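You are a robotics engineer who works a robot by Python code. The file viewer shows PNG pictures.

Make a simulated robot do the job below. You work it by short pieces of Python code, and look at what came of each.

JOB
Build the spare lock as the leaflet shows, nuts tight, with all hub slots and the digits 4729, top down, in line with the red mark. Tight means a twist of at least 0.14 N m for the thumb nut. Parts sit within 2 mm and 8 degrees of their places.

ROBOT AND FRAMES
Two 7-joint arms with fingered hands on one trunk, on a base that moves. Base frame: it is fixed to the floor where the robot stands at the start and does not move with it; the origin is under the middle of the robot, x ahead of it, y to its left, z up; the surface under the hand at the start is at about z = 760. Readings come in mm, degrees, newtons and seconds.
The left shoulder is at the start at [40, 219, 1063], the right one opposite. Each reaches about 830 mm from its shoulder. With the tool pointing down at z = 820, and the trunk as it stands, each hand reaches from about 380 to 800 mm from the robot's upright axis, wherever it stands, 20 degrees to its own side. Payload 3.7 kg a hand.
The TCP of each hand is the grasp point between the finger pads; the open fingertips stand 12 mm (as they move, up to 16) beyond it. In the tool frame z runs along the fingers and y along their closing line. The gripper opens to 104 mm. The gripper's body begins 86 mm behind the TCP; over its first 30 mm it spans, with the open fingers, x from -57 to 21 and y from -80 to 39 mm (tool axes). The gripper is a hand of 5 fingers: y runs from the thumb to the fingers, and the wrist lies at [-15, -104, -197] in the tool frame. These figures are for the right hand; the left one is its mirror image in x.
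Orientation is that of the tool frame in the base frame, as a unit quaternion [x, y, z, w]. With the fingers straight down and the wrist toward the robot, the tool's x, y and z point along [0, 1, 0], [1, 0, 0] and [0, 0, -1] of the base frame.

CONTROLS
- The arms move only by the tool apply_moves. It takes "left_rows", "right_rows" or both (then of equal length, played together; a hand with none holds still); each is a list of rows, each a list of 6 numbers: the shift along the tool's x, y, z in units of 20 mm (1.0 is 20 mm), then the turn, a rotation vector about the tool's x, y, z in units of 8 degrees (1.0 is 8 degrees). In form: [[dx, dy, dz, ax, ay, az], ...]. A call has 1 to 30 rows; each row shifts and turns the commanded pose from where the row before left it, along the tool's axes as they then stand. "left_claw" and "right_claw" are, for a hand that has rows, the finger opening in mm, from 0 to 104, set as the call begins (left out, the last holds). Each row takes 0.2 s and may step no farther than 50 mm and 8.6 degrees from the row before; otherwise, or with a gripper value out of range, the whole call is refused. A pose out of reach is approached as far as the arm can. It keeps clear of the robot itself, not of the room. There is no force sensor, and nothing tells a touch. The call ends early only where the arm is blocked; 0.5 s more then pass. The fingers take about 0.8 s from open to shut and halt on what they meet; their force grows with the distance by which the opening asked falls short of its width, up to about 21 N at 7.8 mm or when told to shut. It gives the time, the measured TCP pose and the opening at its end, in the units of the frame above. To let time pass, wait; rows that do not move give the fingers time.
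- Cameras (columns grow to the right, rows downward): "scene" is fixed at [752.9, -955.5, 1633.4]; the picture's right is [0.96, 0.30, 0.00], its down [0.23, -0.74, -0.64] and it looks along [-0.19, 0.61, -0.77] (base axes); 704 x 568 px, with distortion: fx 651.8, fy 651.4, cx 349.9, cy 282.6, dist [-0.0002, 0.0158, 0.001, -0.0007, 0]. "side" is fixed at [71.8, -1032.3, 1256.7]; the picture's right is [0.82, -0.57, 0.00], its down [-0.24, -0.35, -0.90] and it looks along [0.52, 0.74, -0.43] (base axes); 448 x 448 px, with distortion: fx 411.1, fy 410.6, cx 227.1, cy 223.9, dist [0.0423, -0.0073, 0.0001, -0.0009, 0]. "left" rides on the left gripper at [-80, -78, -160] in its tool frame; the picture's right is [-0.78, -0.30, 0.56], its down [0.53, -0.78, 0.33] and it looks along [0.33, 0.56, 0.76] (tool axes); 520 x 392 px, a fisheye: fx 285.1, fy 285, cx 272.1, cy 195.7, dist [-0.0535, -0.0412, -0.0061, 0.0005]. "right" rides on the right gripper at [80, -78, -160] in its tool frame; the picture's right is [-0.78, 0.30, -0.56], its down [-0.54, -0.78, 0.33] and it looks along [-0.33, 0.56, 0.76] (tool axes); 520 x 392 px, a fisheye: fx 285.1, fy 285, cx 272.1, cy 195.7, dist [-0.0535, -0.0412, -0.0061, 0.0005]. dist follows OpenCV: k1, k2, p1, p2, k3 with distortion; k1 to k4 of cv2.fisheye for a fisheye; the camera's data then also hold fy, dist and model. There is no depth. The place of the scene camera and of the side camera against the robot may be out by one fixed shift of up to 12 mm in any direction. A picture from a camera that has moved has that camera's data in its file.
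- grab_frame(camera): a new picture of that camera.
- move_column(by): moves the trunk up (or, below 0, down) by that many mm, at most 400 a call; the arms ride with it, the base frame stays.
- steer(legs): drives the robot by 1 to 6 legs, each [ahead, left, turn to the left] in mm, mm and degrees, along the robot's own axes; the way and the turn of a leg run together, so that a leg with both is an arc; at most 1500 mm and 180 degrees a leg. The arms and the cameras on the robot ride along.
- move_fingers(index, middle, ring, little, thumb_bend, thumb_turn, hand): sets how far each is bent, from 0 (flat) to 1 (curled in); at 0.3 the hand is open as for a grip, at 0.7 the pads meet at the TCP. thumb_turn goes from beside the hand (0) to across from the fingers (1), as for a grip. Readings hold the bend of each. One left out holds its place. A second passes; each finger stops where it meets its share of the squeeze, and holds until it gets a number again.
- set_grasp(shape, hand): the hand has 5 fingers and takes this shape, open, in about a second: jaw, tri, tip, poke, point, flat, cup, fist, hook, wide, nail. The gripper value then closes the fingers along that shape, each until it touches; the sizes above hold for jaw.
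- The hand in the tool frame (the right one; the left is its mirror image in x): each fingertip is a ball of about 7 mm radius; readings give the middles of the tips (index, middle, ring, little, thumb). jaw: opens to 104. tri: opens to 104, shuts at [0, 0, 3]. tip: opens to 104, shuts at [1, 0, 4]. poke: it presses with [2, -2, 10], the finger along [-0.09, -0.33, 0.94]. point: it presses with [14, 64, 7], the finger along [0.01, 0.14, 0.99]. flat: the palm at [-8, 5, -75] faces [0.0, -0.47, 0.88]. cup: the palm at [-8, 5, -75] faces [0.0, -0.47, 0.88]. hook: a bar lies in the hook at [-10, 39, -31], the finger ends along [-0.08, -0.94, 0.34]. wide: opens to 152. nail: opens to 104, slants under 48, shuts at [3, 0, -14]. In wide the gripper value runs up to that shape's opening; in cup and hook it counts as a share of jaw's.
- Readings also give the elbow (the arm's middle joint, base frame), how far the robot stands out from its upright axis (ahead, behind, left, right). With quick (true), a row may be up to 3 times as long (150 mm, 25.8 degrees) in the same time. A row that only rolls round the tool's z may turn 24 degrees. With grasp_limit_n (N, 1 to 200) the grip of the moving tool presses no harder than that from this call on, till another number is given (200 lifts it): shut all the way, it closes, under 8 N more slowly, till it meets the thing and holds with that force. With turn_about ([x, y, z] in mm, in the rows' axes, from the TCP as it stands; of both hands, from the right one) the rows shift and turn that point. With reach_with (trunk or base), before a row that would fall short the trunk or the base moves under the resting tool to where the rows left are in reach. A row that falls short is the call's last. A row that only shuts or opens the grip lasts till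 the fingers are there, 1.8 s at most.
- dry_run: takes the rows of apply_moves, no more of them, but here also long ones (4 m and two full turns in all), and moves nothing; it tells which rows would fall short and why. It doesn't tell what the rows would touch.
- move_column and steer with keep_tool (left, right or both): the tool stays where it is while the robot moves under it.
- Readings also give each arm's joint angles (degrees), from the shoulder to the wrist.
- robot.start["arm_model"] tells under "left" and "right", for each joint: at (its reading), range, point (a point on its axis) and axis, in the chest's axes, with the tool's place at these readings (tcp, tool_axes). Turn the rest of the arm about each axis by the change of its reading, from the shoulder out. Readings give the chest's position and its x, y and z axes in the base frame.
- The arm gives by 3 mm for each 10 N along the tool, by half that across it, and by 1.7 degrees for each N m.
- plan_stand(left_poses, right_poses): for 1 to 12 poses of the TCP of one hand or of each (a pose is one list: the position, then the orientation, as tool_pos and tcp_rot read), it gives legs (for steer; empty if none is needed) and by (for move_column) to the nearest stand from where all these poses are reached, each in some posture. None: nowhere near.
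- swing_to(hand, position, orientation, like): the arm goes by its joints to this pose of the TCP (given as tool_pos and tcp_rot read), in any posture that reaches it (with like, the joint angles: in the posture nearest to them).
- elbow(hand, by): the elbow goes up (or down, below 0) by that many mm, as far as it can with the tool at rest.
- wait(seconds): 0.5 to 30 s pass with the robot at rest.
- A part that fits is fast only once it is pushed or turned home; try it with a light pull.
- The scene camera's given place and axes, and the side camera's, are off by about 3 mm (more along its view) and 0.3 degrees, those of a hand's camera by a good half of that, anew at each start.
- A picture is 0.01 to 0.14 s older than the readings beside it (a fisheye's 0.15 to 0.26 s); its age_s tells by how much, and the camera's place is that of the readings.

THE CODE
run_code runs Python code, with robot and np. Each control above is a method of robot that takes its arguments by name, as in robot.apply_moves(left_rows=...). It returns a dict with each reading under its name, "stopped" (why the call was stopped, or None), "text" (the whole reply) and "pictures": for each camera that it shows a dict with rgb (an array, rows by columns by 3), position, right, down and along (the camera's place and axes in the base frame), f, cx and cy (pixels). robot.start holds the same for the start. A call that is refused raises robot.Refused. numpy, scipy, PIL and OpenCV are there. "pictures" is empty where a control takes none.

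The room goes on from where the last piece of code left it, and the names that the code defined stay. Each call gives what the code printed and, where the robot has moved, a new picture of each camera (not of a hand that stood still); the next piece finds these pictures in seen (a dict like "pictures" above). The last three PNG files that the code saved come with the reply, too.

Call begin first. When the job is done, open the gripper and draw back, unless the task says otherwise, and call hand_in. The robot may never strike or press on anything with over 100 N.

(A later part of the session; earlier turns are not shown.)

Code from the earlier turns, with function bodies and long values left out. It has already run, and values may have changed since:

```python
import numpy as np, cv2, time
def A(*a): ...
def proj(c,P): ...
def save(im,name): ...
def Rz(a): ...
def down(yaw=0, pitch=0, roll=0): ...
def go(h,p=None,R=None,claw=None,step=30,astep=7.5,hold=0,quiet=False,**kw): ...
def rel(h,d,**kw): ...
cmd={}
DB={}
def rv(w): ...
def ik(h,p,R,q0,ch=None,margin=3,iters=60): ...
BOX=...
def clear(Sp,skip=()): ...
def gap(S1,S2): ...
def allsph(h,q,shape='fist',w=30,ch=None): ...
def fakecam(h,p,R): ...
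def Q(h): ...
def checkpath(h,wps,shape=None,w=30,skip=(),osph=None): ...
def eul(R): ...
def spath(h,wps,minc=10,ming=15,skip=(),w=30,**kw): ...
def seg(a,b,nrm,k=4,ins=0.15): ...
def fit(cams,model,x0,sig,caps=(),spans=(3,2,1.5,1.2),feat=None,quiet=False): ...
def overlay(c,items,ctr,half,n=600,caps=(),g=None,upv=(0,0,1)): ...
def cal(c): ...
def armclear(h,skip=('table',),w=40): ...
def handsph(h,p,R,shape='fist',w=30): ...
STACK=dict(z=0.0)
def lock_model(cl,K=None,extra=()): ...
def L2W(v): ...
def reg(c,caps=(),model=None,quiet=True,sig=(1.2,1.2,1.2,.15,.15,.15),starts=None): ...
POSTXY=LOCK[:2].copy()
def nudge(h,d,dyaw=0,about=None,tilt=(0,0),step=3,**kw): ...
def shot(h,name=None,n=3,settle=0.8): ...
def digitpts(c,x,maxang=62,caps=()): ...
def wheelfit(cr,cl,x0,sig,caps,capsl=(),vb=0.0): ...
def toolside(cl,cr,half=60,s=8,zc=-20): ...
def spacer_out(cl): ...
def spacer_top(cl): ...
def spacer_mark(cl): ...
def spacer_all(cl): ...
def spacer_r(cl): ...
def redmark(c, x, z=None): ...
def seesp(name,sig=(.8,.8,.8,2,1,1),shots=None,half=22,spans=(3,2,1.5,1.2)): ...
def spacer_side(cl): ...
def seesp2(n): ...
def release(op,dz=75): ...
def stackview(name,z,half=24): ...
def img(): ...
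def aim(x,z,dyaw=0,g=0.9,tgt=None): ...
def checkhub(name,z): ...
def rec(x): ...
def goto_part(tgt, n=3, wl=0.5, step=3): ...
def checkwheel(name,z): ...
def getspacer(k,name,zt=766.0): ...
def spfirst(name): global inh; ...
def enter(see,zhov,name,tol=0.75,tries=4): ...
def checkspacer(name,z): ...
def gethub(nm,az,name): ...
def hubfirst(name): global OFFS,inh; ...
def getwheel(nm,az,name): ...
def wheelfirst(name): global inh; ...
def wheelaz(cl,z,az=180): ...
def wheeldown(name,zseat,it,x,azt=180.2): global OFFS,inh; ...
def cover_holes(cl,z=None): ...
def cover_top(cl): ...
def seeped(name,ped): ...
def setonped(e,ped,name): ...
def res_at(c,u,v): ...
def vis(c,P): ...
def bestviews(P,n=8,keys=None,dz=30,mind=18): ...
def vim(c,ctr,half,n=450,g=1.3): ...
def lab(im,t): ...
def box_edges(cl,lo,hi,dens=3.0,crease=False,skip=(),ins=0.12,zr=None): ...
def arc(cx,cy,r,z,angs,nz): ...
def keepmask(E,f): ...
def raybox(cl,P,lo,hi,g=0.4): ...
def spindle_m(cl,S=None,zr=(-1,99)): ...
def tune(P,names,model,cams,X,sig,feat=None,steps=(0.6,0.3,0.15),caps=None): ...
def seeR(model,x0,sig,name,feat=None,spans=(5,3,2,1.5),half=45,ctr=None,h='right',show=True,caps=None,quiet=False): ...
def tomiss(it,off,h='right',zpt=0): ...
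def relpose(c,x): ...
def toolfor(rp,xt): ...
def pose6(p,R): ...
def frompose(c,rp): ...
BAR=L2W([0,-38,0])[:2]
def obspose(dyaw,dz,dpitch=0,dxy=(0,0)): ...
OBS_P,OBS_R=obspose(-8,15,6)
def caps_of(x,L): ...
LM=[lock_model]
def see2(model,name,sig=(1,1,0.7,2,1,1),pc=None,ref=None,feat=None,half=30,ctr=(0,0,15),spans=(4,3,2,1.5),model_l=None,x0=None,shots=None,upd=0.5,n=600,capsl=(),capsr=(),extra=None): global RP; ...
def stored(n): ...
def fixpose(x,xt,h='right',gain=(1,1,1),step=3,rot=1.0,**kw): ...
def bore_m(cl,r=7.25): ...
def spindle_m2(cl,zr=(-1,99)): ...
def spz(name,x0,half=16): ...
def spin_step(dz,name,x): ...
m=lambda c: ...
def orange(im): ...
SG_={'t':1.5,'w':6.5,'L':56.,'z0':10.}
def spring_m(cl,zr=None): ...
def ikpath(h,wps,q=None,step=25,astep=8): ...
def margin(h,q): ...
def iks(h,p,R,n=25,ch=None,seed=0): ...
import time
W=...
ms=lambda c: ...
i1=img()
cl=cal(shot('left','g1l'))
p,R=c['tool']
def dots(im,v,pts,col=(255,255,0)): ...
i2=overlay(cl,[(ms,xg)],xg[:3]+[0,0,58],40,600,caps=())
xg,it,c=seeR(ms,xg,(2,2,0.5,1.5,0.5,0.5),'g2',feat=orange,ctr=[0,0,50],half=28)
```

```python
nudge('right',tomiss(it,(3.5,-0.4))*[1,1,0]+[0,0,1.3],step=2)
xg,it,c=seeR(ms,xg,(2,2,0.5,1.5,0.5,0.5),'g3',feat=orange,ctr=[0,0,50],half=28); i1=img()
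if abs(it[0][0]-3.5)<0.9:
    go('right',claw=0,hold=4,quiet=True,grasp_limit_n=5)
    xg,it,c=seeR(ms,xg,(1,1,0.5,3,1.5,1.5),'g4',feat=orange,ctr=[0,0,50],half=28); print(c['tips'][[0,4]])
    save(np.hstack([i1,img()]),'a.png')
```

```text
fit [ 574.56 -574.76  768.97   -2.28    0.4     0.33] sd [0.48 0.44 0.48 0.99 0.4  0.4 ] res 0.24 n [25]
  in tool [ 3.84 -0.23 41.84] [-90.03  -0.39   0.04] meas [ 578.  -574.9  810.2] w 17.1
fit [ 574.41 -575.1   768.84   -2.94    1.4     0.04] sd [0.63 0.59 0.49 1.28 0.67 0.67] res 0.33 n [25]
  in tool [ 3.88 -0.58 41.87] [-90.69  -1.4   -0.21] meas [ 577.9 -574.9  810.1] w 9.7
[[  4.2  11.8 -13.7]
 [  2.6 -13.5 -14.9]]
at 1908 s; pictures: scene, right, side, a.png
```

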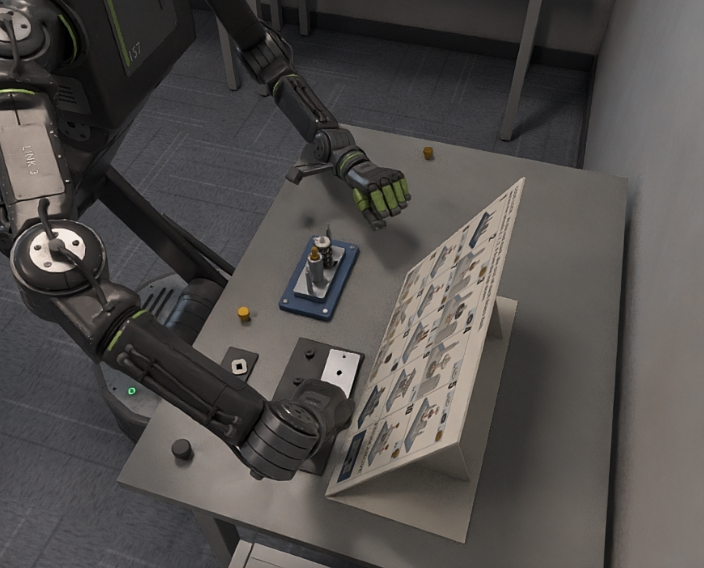

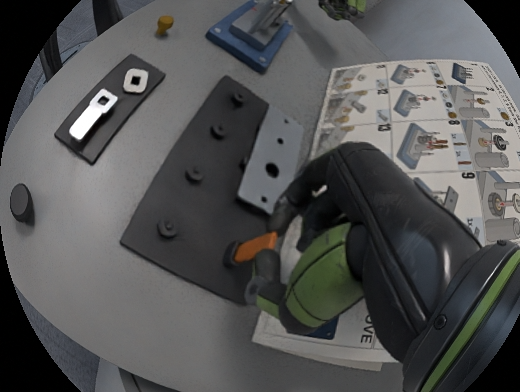

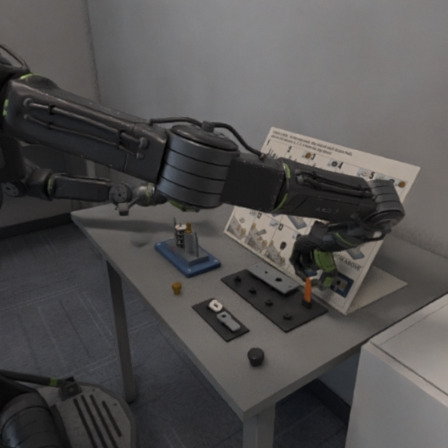

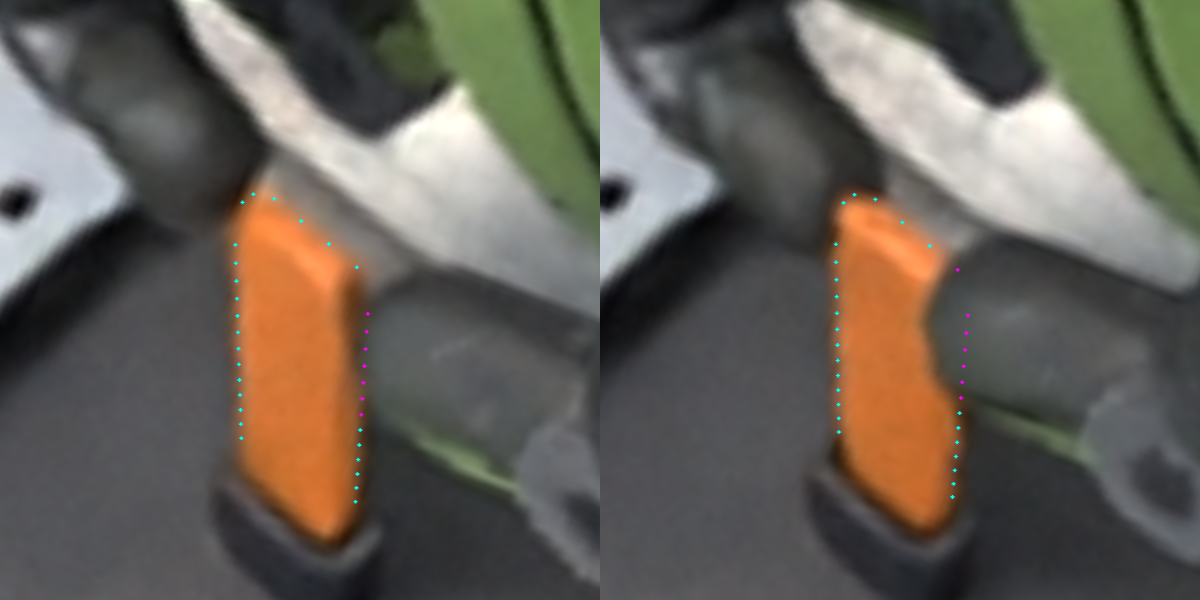

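```python
RP=relpose(c,xg); ims=[]
for i,dz in enumerate([6,10,12]):
    rel('right',(0,0,dz),step=2.5,quiet=True)
    c=cal(shot('right','g5%d'%i))
    m=(lambda c:spring_m(c,zr=(7,99))) if i==0 else spring_m
    x,it,c=seeR(m,frompose(c,RP),(1,1,0.5,3,1.5,1.5),'g5%d'%i,feat=orange,ctr=[0,0,35],half=32); ims.append(img())
    print(c['tips'][[0,4]])
save(np.hstack(ims),'a.png')
```

```text
fit [ 574.2  -575.84  774.52  357.48    1.3     0.15] sd [0.64 0.58 0.49 1.29 0.67 0.68] res 0.40 n [26]
  in tool [ 3.84 -0.58 41.88] [-90.3   -1.32  -0.09] meas [ 578.1 -575.4  816.1] w 9.7
[[  4.2  11.8 -13.7]
 [  2.6 -13.5 -14.9]]
fit [ 575.08 -578.28  784.04  358.14    0.23   -0.17] sd [0.25 0.26 0.48 1.08 0.36 0.27] res 0.32 n [36]
  in tool [ 3.35 -1.96 41.85] [-89.57  -0.28  -0.45] meas [ 578.9 -576.6  825.8] w 9.8
[[  3.2  11.1 -14.1]
 [  2.9 -13.5 -14.8]]
fit [ 574.98 -577.26  797.55  357.19    0.41   -0.39] sd [0.24 0.27 0.48 1.12 0.37 0.28] res 0.37 n [36]
  in tool [ 3.17 -1.78 41.94] [-90.53  -0.45  -0.69] meas [ 578.9 -574.8  839.2] w 9.8
[[  3.2  11.1 -14.1]
 [  2.9 -13.5 -14.8]]
at 1916 s; pictures: scene, right, side, a.png
```

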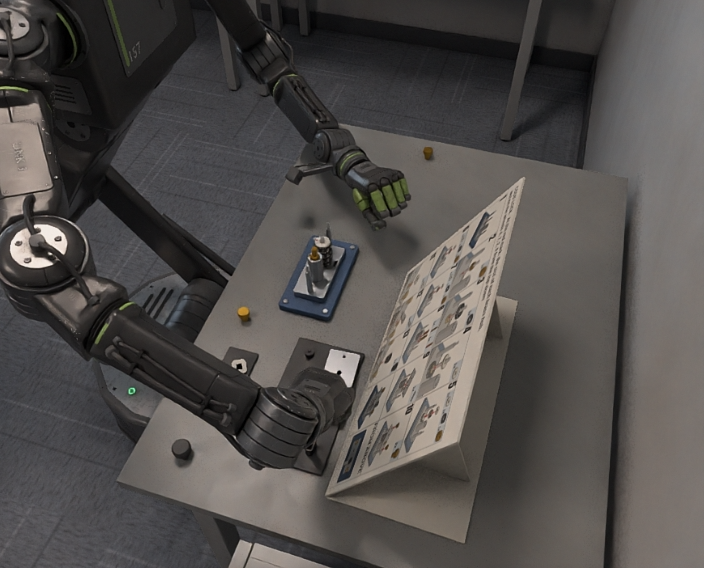

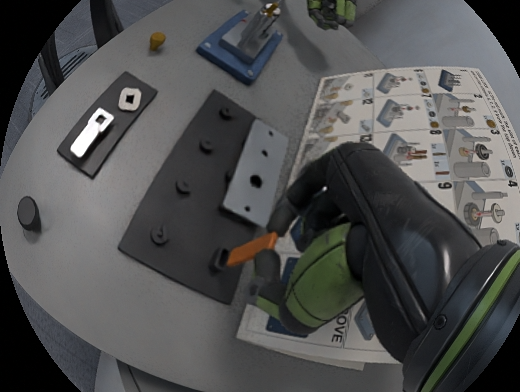

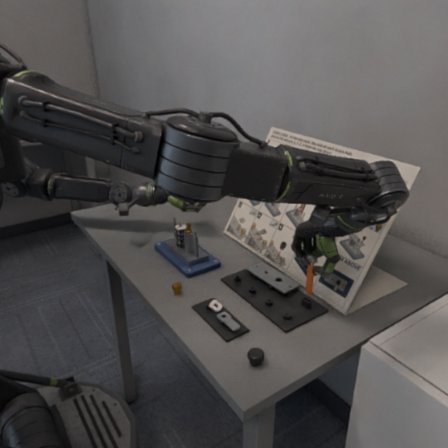

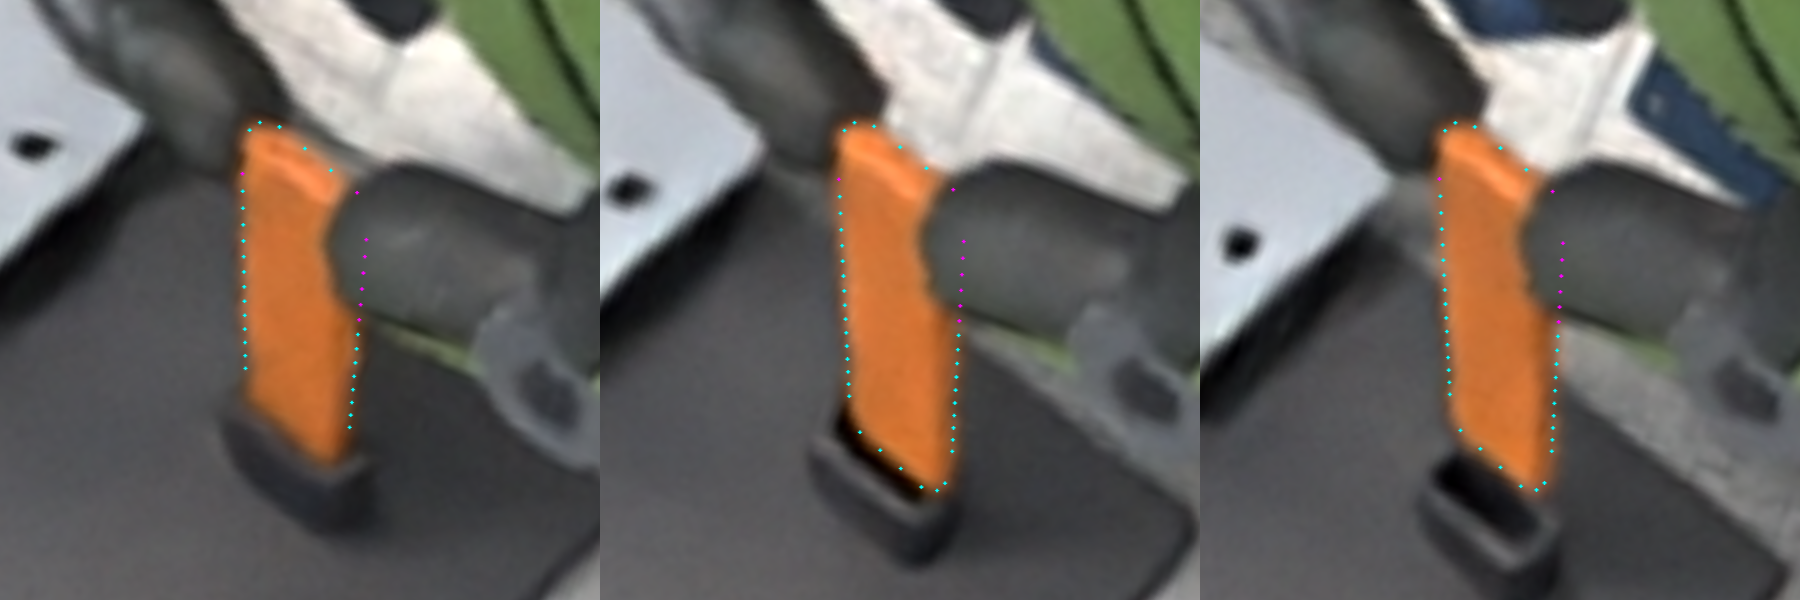

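```python
RP=relpose(c,x); RPg=RP
BOX.pop('spring'); BOX['holder']=([566,-585,760],[582,-563,781])
rel('right',(0,0,50),step=12,quiet=True)
fc0=fakecam('left',A([0,0,0.]),np.eye(3)); CPL=fc0['position']; print(CPL)
def seen_ok(fc,pts):
    for P in pts:
        if (P-fc['position'])@fc['along']<20: return False
    q=np.asarray(proj(fc,pts)); r=np.hypot(q[:,0]-272,q[:,1]-196)
    if r.max()>225 or q[:,1].min()<15 or q[:,1].max()>375: return False
    occ=(q[:,0]<318)&(q[:,1]>128)&(q[:,1]<300) | (q[:,0]<190)&(q[:,1]>128)
    return not occ.any()
def findobs(lo,hi,pts,rposes,n=6000,seed=0,minc=14,ming=25,maxang=55,q0=None,R0=None,show=5):
    rg=np.random.default_rng(seed); R0=cmd['left'][1] if R0 is None else R0; q0=Q('left') if q0 is None else q0
    RS=[]
    for p,R in rposes:
        S=iks('right',p,R,n=6)
        RS.append(allsph('right',S[0],'nail',20))
    out=[]
    for i in range(n):
        cp=A(lo)+rg.random(3)*(A(hi)-A(lo)); v=rg.normal(size=3); v*=maxang*rg.random()**0.5/np.linalg.norm(v)
        R=rv(v)@R0; p=cp-R@CPL; fc=fakecam('left',p,R)
        if not seen_ok(fc,pts): continue
        cl_=clear(handsph('left',p,R,'fist'))
        if cl_[0]<minc: continue
        q=ik('left',p,R,q0)
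        if q is None: continue
        S=allsph('left',q,'fist',30); cl_=clear(S); g=min(gap(S,s) for s in RS)
        if cl_[0]<minc or g<ming: continue
        out.append((min(cl_[0],35)+0.3*min(g,60)+0.3*min(margin('left',q),30)-0.1*np.linalg.norm(v),p,R,cp,cl_,g,margin('left',q),np.linalg.norm(v)))
    out.sort(key=lambda t:-t[0])
    for o in out[:show]: print(np.round(o[1]),eul(o[2]),'cam',np.round(o[3]),o[4],round(o[5]),round(o[6]),round(o[7]))
    return out
pts=A([[504.7,-247,785],[504.7,-247,850],[483,-317,849],[483.9,-217,849],[457,-208,785],[511,-208,775]])
t=time.time()
O=findobs([472,-135,805],[525,-100,845],pts,[(A([508,-246,828.]),down(89.5)),(A([508,-246,900.]),down(89.5))],n=5000)
print(len(O),time.time()-t)
```

```text
[ -80.  -78. -160.]
0 1.6767127513885498
at 1918 s; pictures: scene, right, side
```

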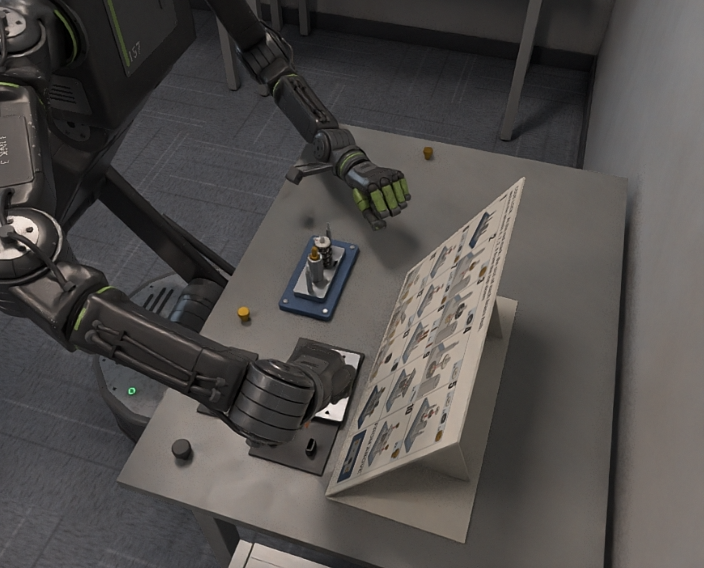

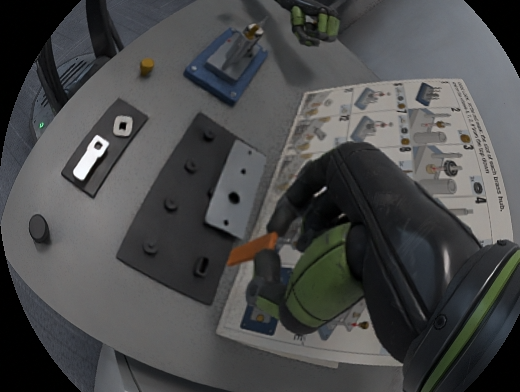

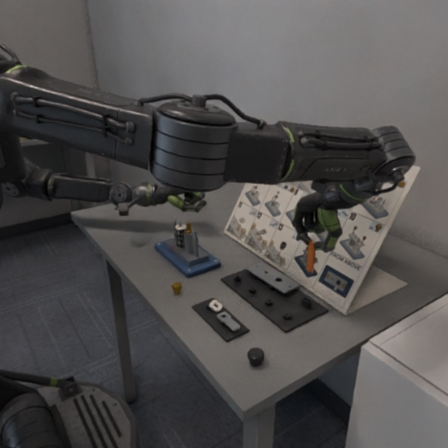

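```python
def findobs(lo,hi,pts,rposes,n=6000,seed=0,minc=14,ming=25,maxang=55,q0=None,R0=None,show=5,cond=None,tgt=None):
    rg=np.random.default_rng(seed); R0=cmd['left'][1] if R0 is None else R0; q0=Q('left') if q0 is None else q0
    RS=[]
    for p,R in rposes:
        S=iks('right',p,R,n=10)
        RS.append(allsph('right',S[0],'nail',20))
    out=[];cnt={}
    def no(k): cnt[k]=cnt.get(k,0)+1
    for i in range(n):
        cp=A(lo)+rg.random(3)*(A(hi)-A(lo))
        if cond and not cond(cp): continue
        v=rg.normal(size=3); v*=maxang*rg.random()**0.5/np.linalg.norm(v)
        R=rv(v)@R0; p=cp-R@CPL; fc=fakecam('left',p,R)
        if not seen_ok(fc,pts): no('view');continue
        cl_=clear(handsph('left',p,R,'fist'))
        if cl_[0]<minc: no('hand '+cl_[1]);continue
        q=ik('left',p,R,q0)
        if q is None: no('ik');continue
        S=allsph('left',q,'fist',30); cl_=clear(S); g=min(gap(S,s) for s in RS)
        if cl_[0]<minc: no('arm '+cl_[1]);continue
        if g<ming: no('gap');continue
        d=np.linalg.norm(cp-pts[0])
        out.append((min(cl_[0],30)+0.3*min(g,60)+0.3*min(margin('left',q),30)-0.1*np.linalg.norm(v)-0.25*d,p,R,cp,cl_,g,margin('left',q),np.linalg.norm(v),d))
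    out.sort(key=lambda t:-t[0]); print(cnt,len(out))
    for o in out[:show]: print(np.round(o[1]),eul(o[2]),'cam',np.round(o[3]),o[4],round(o[5]),round(o[6]),round(o[7]),round(o[8]))
    return out
pts=A([[504.7,-247,785],[504.7,-247,840],[483.9,-217,849],[483.9,-217,785],[511,-208,775]])
t=time.time()
O=findobs([440,-140,800],[540,-30,880],pts,[(A([508,-246,828.]),down(89.5)),(A([508,-246,900.]),down(89.5))],n=60000,maxang=70,cond=lambda cp:(504.7-cp[0])/(cp[1]+247)<0.3)
print(len(O),time.time()-t)
```

```text
{'view': 47075, 'hand table': 1963, 'gap': 759, 'hand leaf': 193, 'hand lock': 129, 'hand blue': 28, 'ik': 26, 'arm lock': 1} 307
[ 619. -163.  810.] [-44.99  47.91  -8.99] cam [454. -74. 866.] (np.float64(42.98936520317318), 'table') 66 55 14 197
[ 622. -176.  808.] [-61.71  45.96   7.77] cam [457. -83. 855.] (np.float64(40.81567485172877), 'table') 50 53 17 185
[ 622. -181.  800.] [-74.62  45.55  20.86] cam [457. -80. 830.] (np.float64(30.141823591899083), 'table') 45 52 23 179
[ 619. -157.  793.] [-47.14  43.12  -7.14] cam [459. -72. 863.] (np.float64(29.324344713984374), 'table') 73 55 17 197
[ 620. -170.  820.] [-74.16  53.37  21.62] cam [453. -70. 829.] (np.float64(35.19536425917772), 'table') 52 53 19 190
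307 24.393752813339233
at 1918 s; pictures: none, as the robot has not moved
```

```python
OBS1=(OBS_P.copy(),OBS_R.copy())
OBSG=(O[2][1].copy(),O[2][2].copy())
print(checkpath('left',[(OBSG[0]+[0,0,15],OBSG[1]),OBSG]))
ok=spath('left',[(OBSG[0]+[0,0,15],OBSG[1]),OBSG],step=12)
SLOT=L2W([21.05,0,0]); print(SLOT)
pt,Rt=toolfor(RP,[SLOT[0]+5,SLOT[1],870,-0.5,0,0])
ok=spath('right',[(A([560,-500,915.]),Rt),(A([pt[0]+15,pt[1]-60,pt[2]+5]),Rt),(pt,Rt)],w=10,step=14)
SGCAP=[([0,-4,3],[0,-4,56],4),([0,4,3],[0,4,56],4)]
SPTOP=[(A([*BAR,837.]),A([*BAR,855.]),6.5)]
def lock2(cl):
    E=lock_model(cl)
    sp=[(P@Rz(180).T+[0,-38,0],T@Rz(180).T,N@Rz(180).T) for P,T,N in spindle_m(Rz(180).T@(cl-A([0,-38,0.])),zr=(55,99))]
    return E+sp
LM[0]=lock2
x=see2(spring_m,'g6',pc=SGCAP,ref=SLOT[:2],feat=orange,half=60,ctr=(0,0,10),sig=(1.5,1.5,1.5,2,1,1),spans=(6,4,3,2),upd=0)
```

```text
clear 30 table, gap 317; every row is in reach
clear 30 table, gap 317; every row is in reach
left at [ 626.1 -183.9  798. ] err [ 4.41 -2.8  -2.44] [-0.08 -0.11  0.32] w 95.9 t 1919.4
[ 504.7  -247.18  785.4 ]
clear 60 lock, gap 89; every row is in reach
right at [ 513.8 -243.7  914.1] err [0.43 1.37 2.22] [ 0.1   0.23 -0.25] w 9.8 t 1925.1
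regR [ 0.51 -0.01  0.11] regL [-0.5   2.4  -1.96] meas [ 514.  -244.2  914.3] cmd [ 513.37 -245.07  911.88] w 9.8
  part [  4.95   0.97 871.05] az 1.1 tilt [-0.79  0.5 ] res 0.30 | tool [ 2.78 -2.15 43.48] [-88.74   0.57  -0.47]
at 1926 s; pictures: scene, right, left, side, a.png
```

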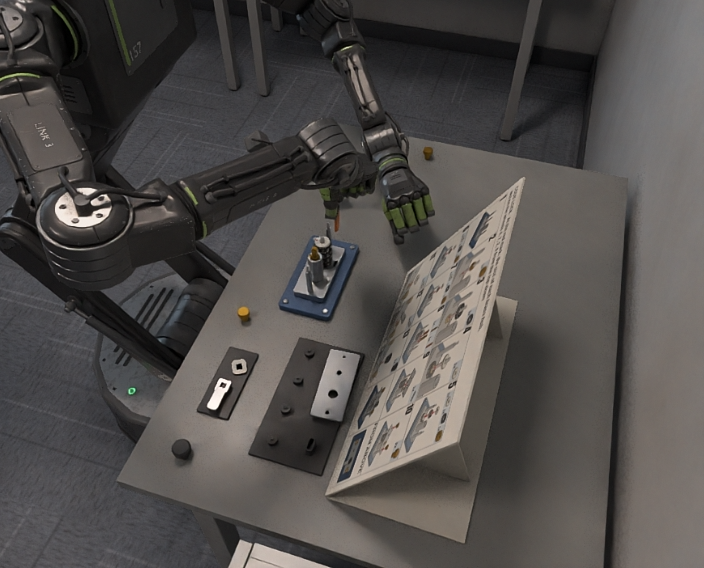

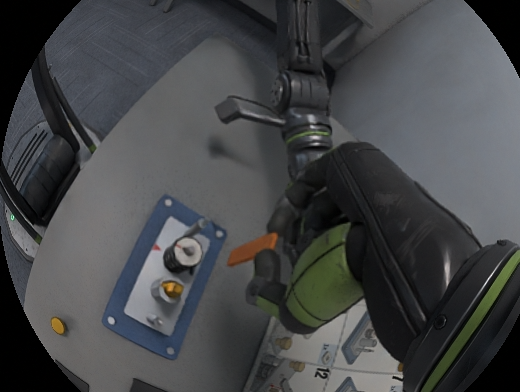

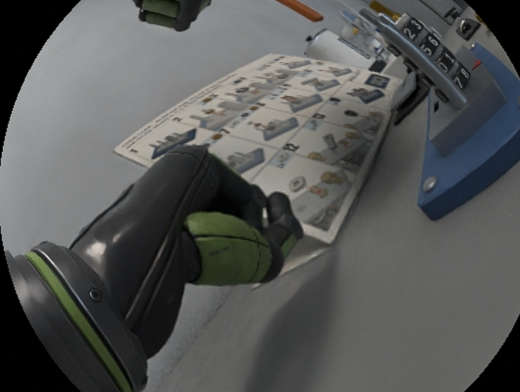

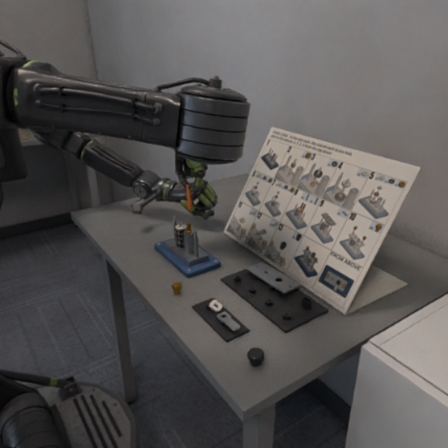

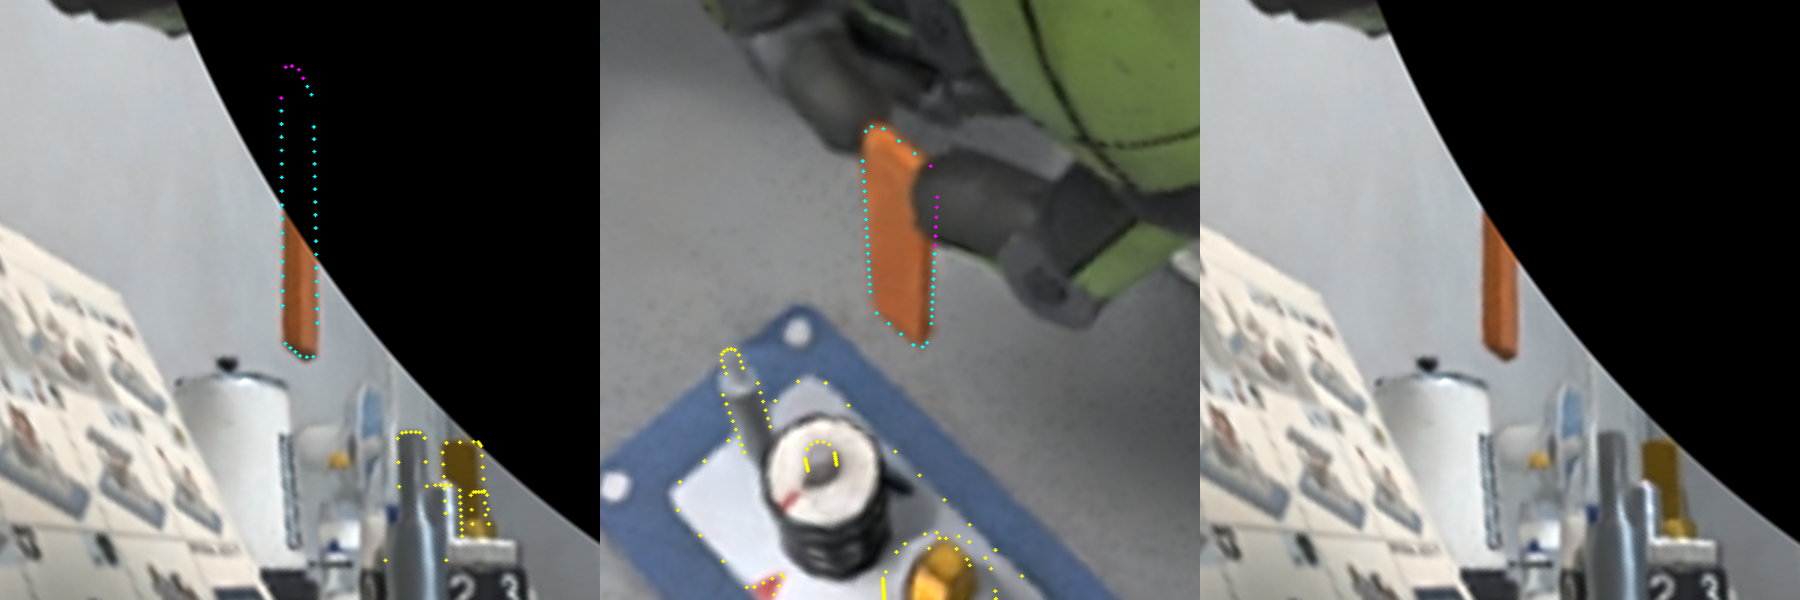

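```python
RP=relpose(see2.c[0],x)
fixpose(x,[SLOT[0]+4,SLOT[1],830,-0.5,0,0],step=6,rot=0.7)
x=see2(spring_m,'g7',pc=SGCAP,ref=SLOT[:2],feat=orange,half=60,ctr=(0,0,20),sig=(1.2,1.2,1.2,2,1,1)); i1=img()
if x[0]-SLOT[0]>1.5:
    fixpose(x,[SLOT[0]+2.5,SLOT[1],800,-0.5,0,0],step=5,rot=0.7)
    x=see2(spring_m,'g8',pc=SGCAP,ref=SLOT[:2],feat=orange,half=55,ctr=(0,0,25),sig=(1.2,1.2,1.2,2,1,1))
    save(np.vstack([i1,img()]),'a.png')
```

```text
regR [-0.02  0.33 -1.16] regL [-0.42  2.1  -1.97] meas [ 512.4 -244.5  874. ] cmd [ 512.18 -246.5   870.86] w 9.8
  part [  4.34  -0.16 833.21] az 359.5 tilt [ 0.32 -0.17] res 0.24 | tool [ 2.72 -2.   41.81] [-89.29  -0.29  -1.15]
regR [0.76 0.06 0.72] regL [-0.41  2.26 -2.  ] meas [ 510.4 -244.9  840.7] cmd [ 510.42 -246.19  837.64] w 9.8
  part [  2.01   0.67 797.83] az 359.7 tilt [-0.21 -0.24] res 0.39 | tool [ 2.62 -1.99 42.42] [-88.97   0.03  -0.85]
at 1932 s; pictures: scene, right, side, a.png
```

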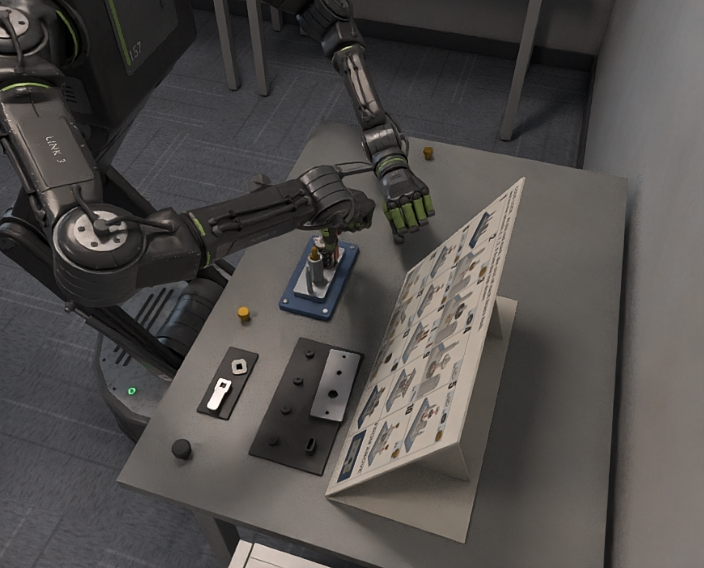

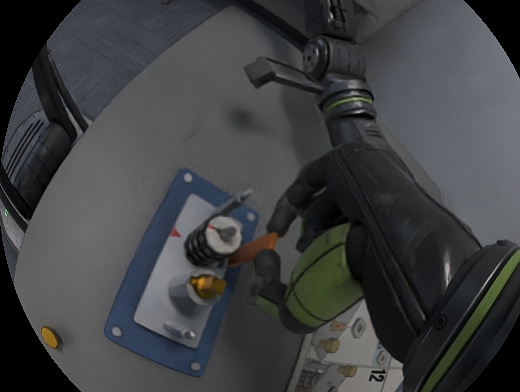

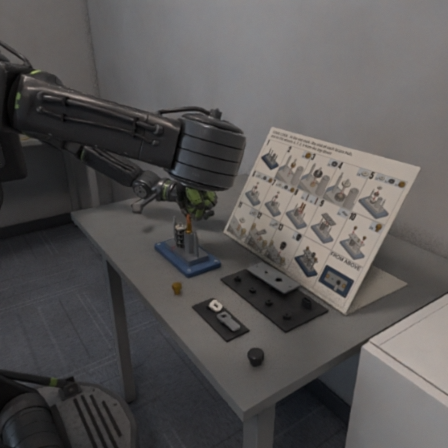

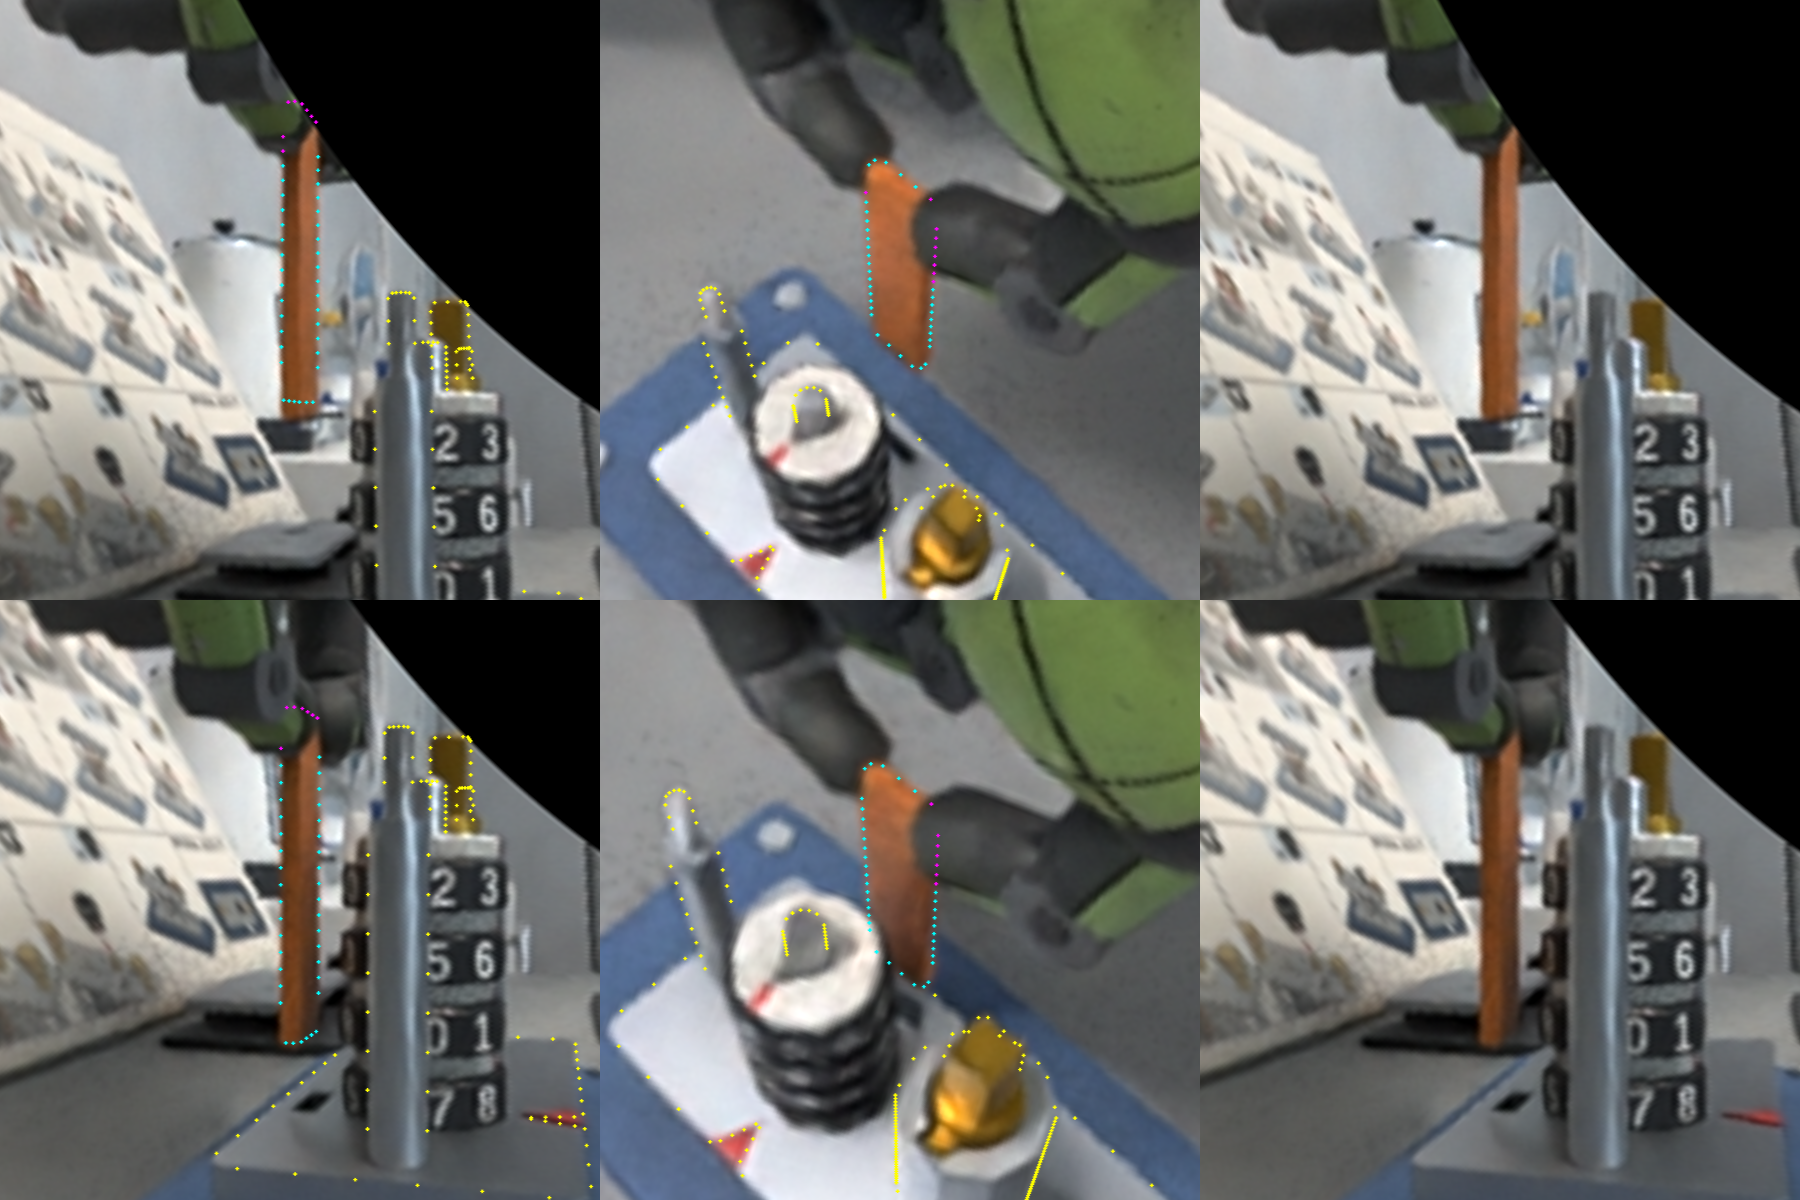

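```python
def slot_m(cl,a=2.15,b=7.3):
    return [seg([-a,-b,0],[-a,b,0],[1,0,0],k=6),seg([a,-b,0],[a,b,0],[-1,0,0],k=6),seg([-a,-b,0],[a,-b,0],[0,1,0],k=3,ins=0.25),seg([-a,b,0],[a,b,0],[0,-1,0],k=3,ins=0.25)]
XS=A([*SLOT,-0.5,0,0])
cr,cl=see2.c
STK=[(A([*POSTXY,780.]),A([*POSTXY,822.]),15.2)]
xl=fit([cl],slot_m,XS,(1,1,0.01,0.01,0.01,0.01),spans=(2,1.5))
xr=fit([cr],slot_m,XS,(1,1,0.01,0.01,0.01,0.01),spans=(2,1.5),caps=STK)
for k in ['pA','cr0','cr2','base0']:
    c=cal(DB[k]); z0=STACK['z']; STACK['z']=0; c=reg(c); STACK['z']=z0
    fit([c],slot_m,XS,(1,1,0.01,1,0.01,0.01),spans=(2,1.5))
def gz(name,x0=None,upd=0.4,zr=None):
    m=spring_m if zr is None else (lambda c:spring_m(c,zr=zr))
    x=see2(m,name,pc=SGCAP,ref=XS[:2],feat=orange,half=50,ctr=(0,0,25),sig=(0.8,0.8,0.8,1.5,0.8,0.8),spans=(3,2,1.5),upd=upd,x0=x0,capsr=STK)
    cr,cl=see2.c
    a=[overlay(cl,[(slot_m,XS,(255,0,0)),(m,x)],XS[:3]+[0,0,3],13,600),overlay(cr,[(slot_m,XS,(255,0,0)),(m,x)],XS[:3]+[0,0,3],15,600),overlay(cl,[],XS[:3]+[0,0,3],13,600)]
    save(np.vstack([np.hstack(a),np.hstack(see2.ims)]),'a.png'); return x
fixpose(x,[XS[0]+0.3,XS[1],788.3,-0.5,0,0],step=3,rot=0.6)
x=gz('g9')
```

```text
fit [ 504.52 -247.8   785.4    -0.5     0.     -0.  ] sd [0.13 0.49 0.01 0.01 0.01 0.01] res 0.28 n [18]
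fit [ 504.62 -247.44  785.4    -0.5     0.     -0.  ] sd [0.24 0.28 0.01 0.01 0.01 0.01] res 0.52 n [7]
fit [ 504.65 -247.51  785.4    -0.66   -0.     -0.  ] sd [0.08 0.15 0.01 0.8  0.01 0.01] res 0.28 n [18]
fit [ 504.68 -247.06  785.4    -0.66   -0.     -0.  ] sd [0.12 0.2  0.01 0.9  0.01 0.01] res 0.20 n [18]
fit [ 504.68 -247.29  785.4    -0.67   -0.      0.  ] sd [0.13 0.21 0.01 0.91 0.01 0.01] res 0.24 n [18]
fit [ 504.67 -247.28  785.4    -0.36   -0.      0.  ] sd [0.14 0.23 0.01 0.92 0.01 0.01] res 0.38 n [18]
regR [ 0.99 -0.7  -0.63] regL [-0.44  2.12 -1.95] meas [ 510.2 -246.8  829.6] cmd [ 508.82 -246.96  828.1 ] w 9.8
  part [  0.78  -0.5  787.94] az 359.2 tilt [ 0.23 -0.23] res 0.42 | tool [ 2.7  -1.73 42.35] [-89.4   -0.45  -0.76]
at 1935 s; pictures: scene, right, side, a.png
```

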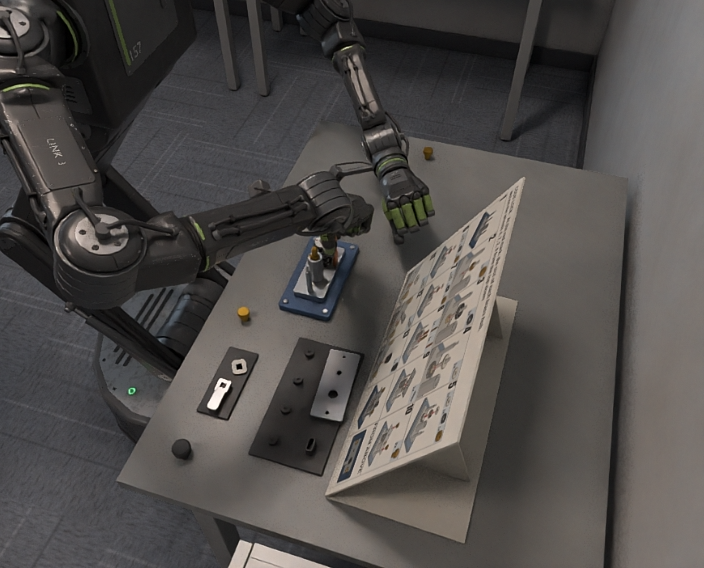

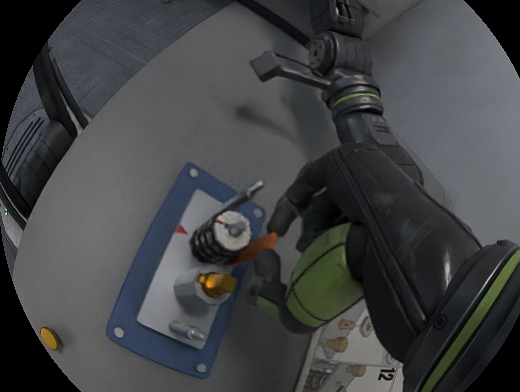

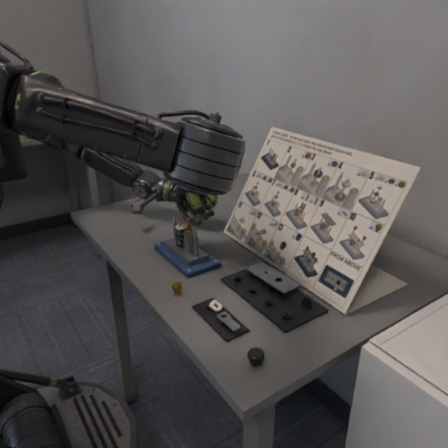

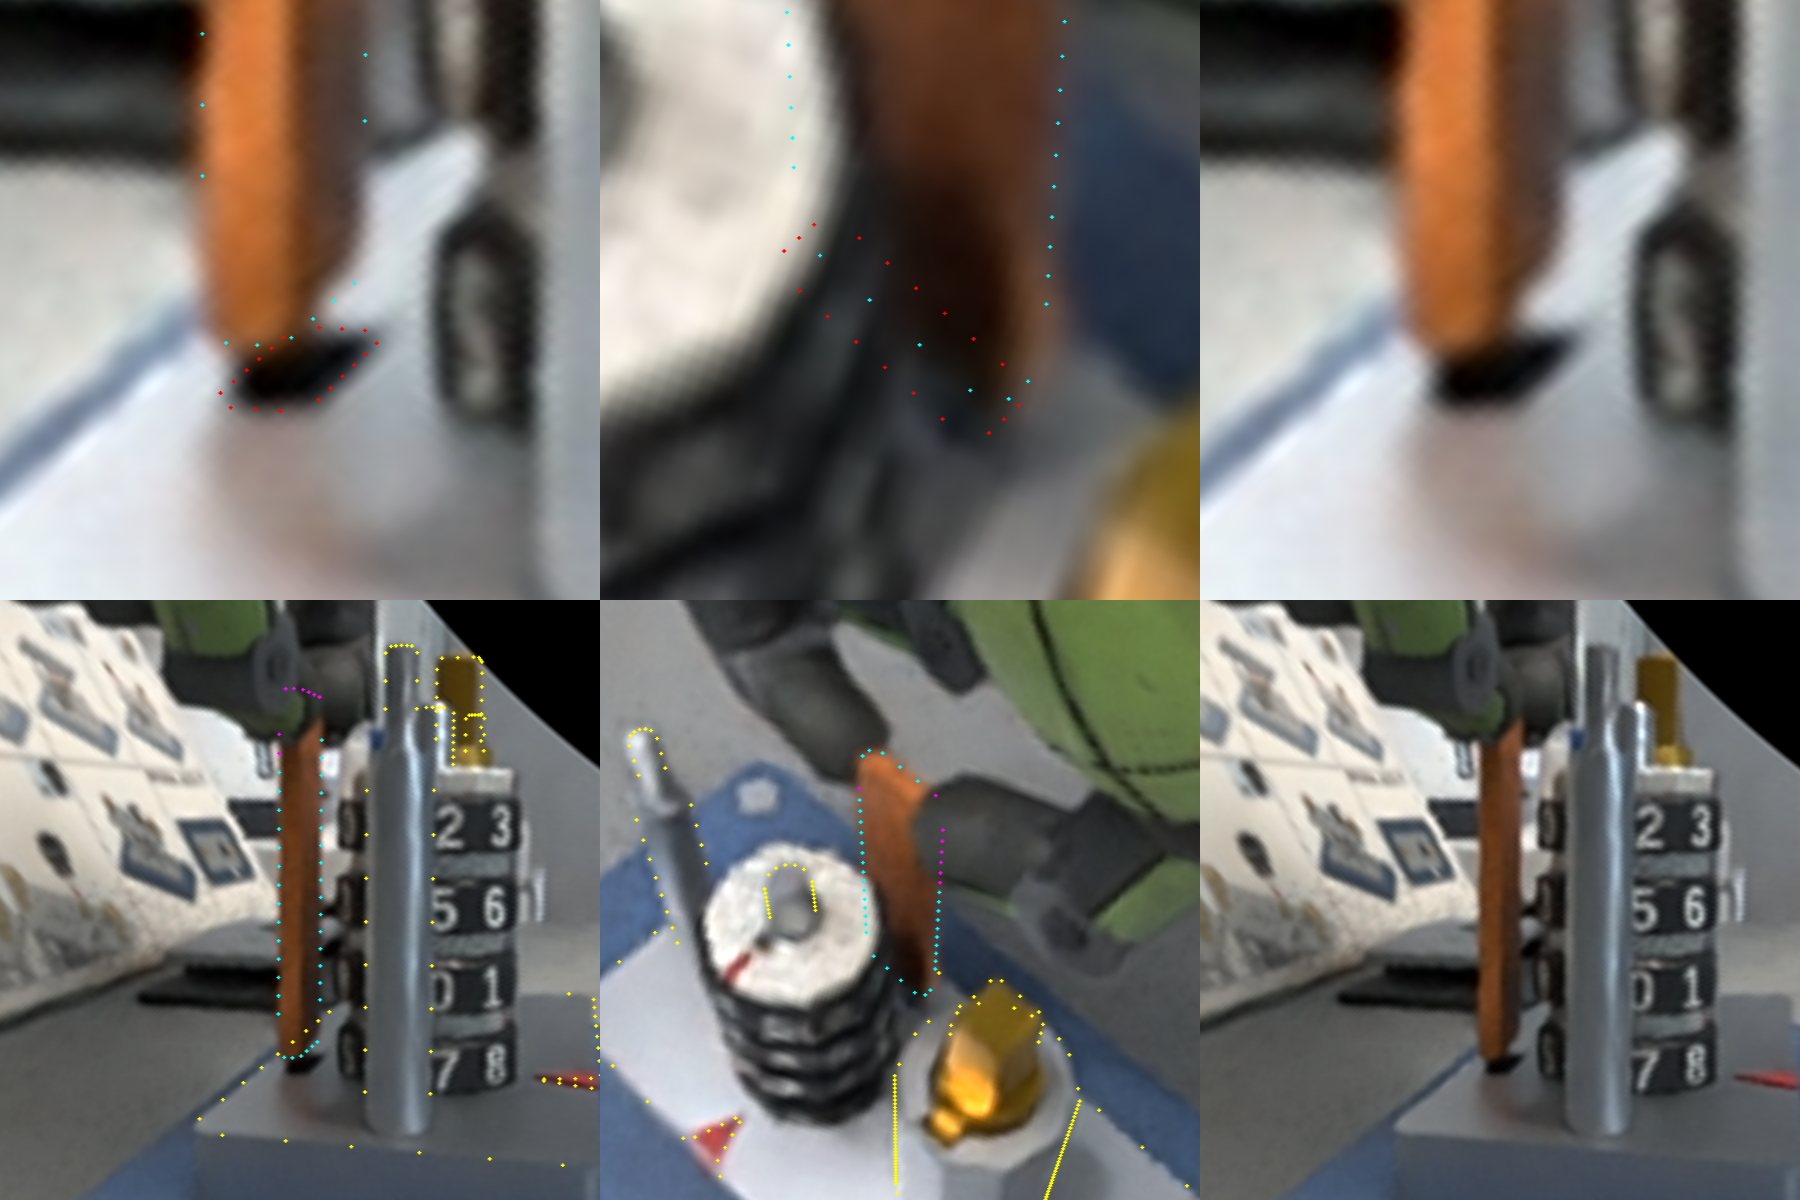

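```python
XS=A([504.65,-247.3,785.4,-0.5,0,0])
nudge('right',[-0.8,0.3,-0.4],step=1)
x=gz('g10')
```

```text
regR [ 0.31 -0.02  0.95] regL [-0.44  2.22 -2.02] meas [ 508.7 -244.8  830.7] cmd [ 508.02 -246.66  827.7 ] w 9.8
  part [  0.33   0.93 788.09] az 359.8 tilt [ 0.4  -0.26] res 0.41 | tool [ 2.68 -1.56 42.34] [-88.88  -0.66  -0.87]
at 1937 s; pictures: scene, side, a.png
```

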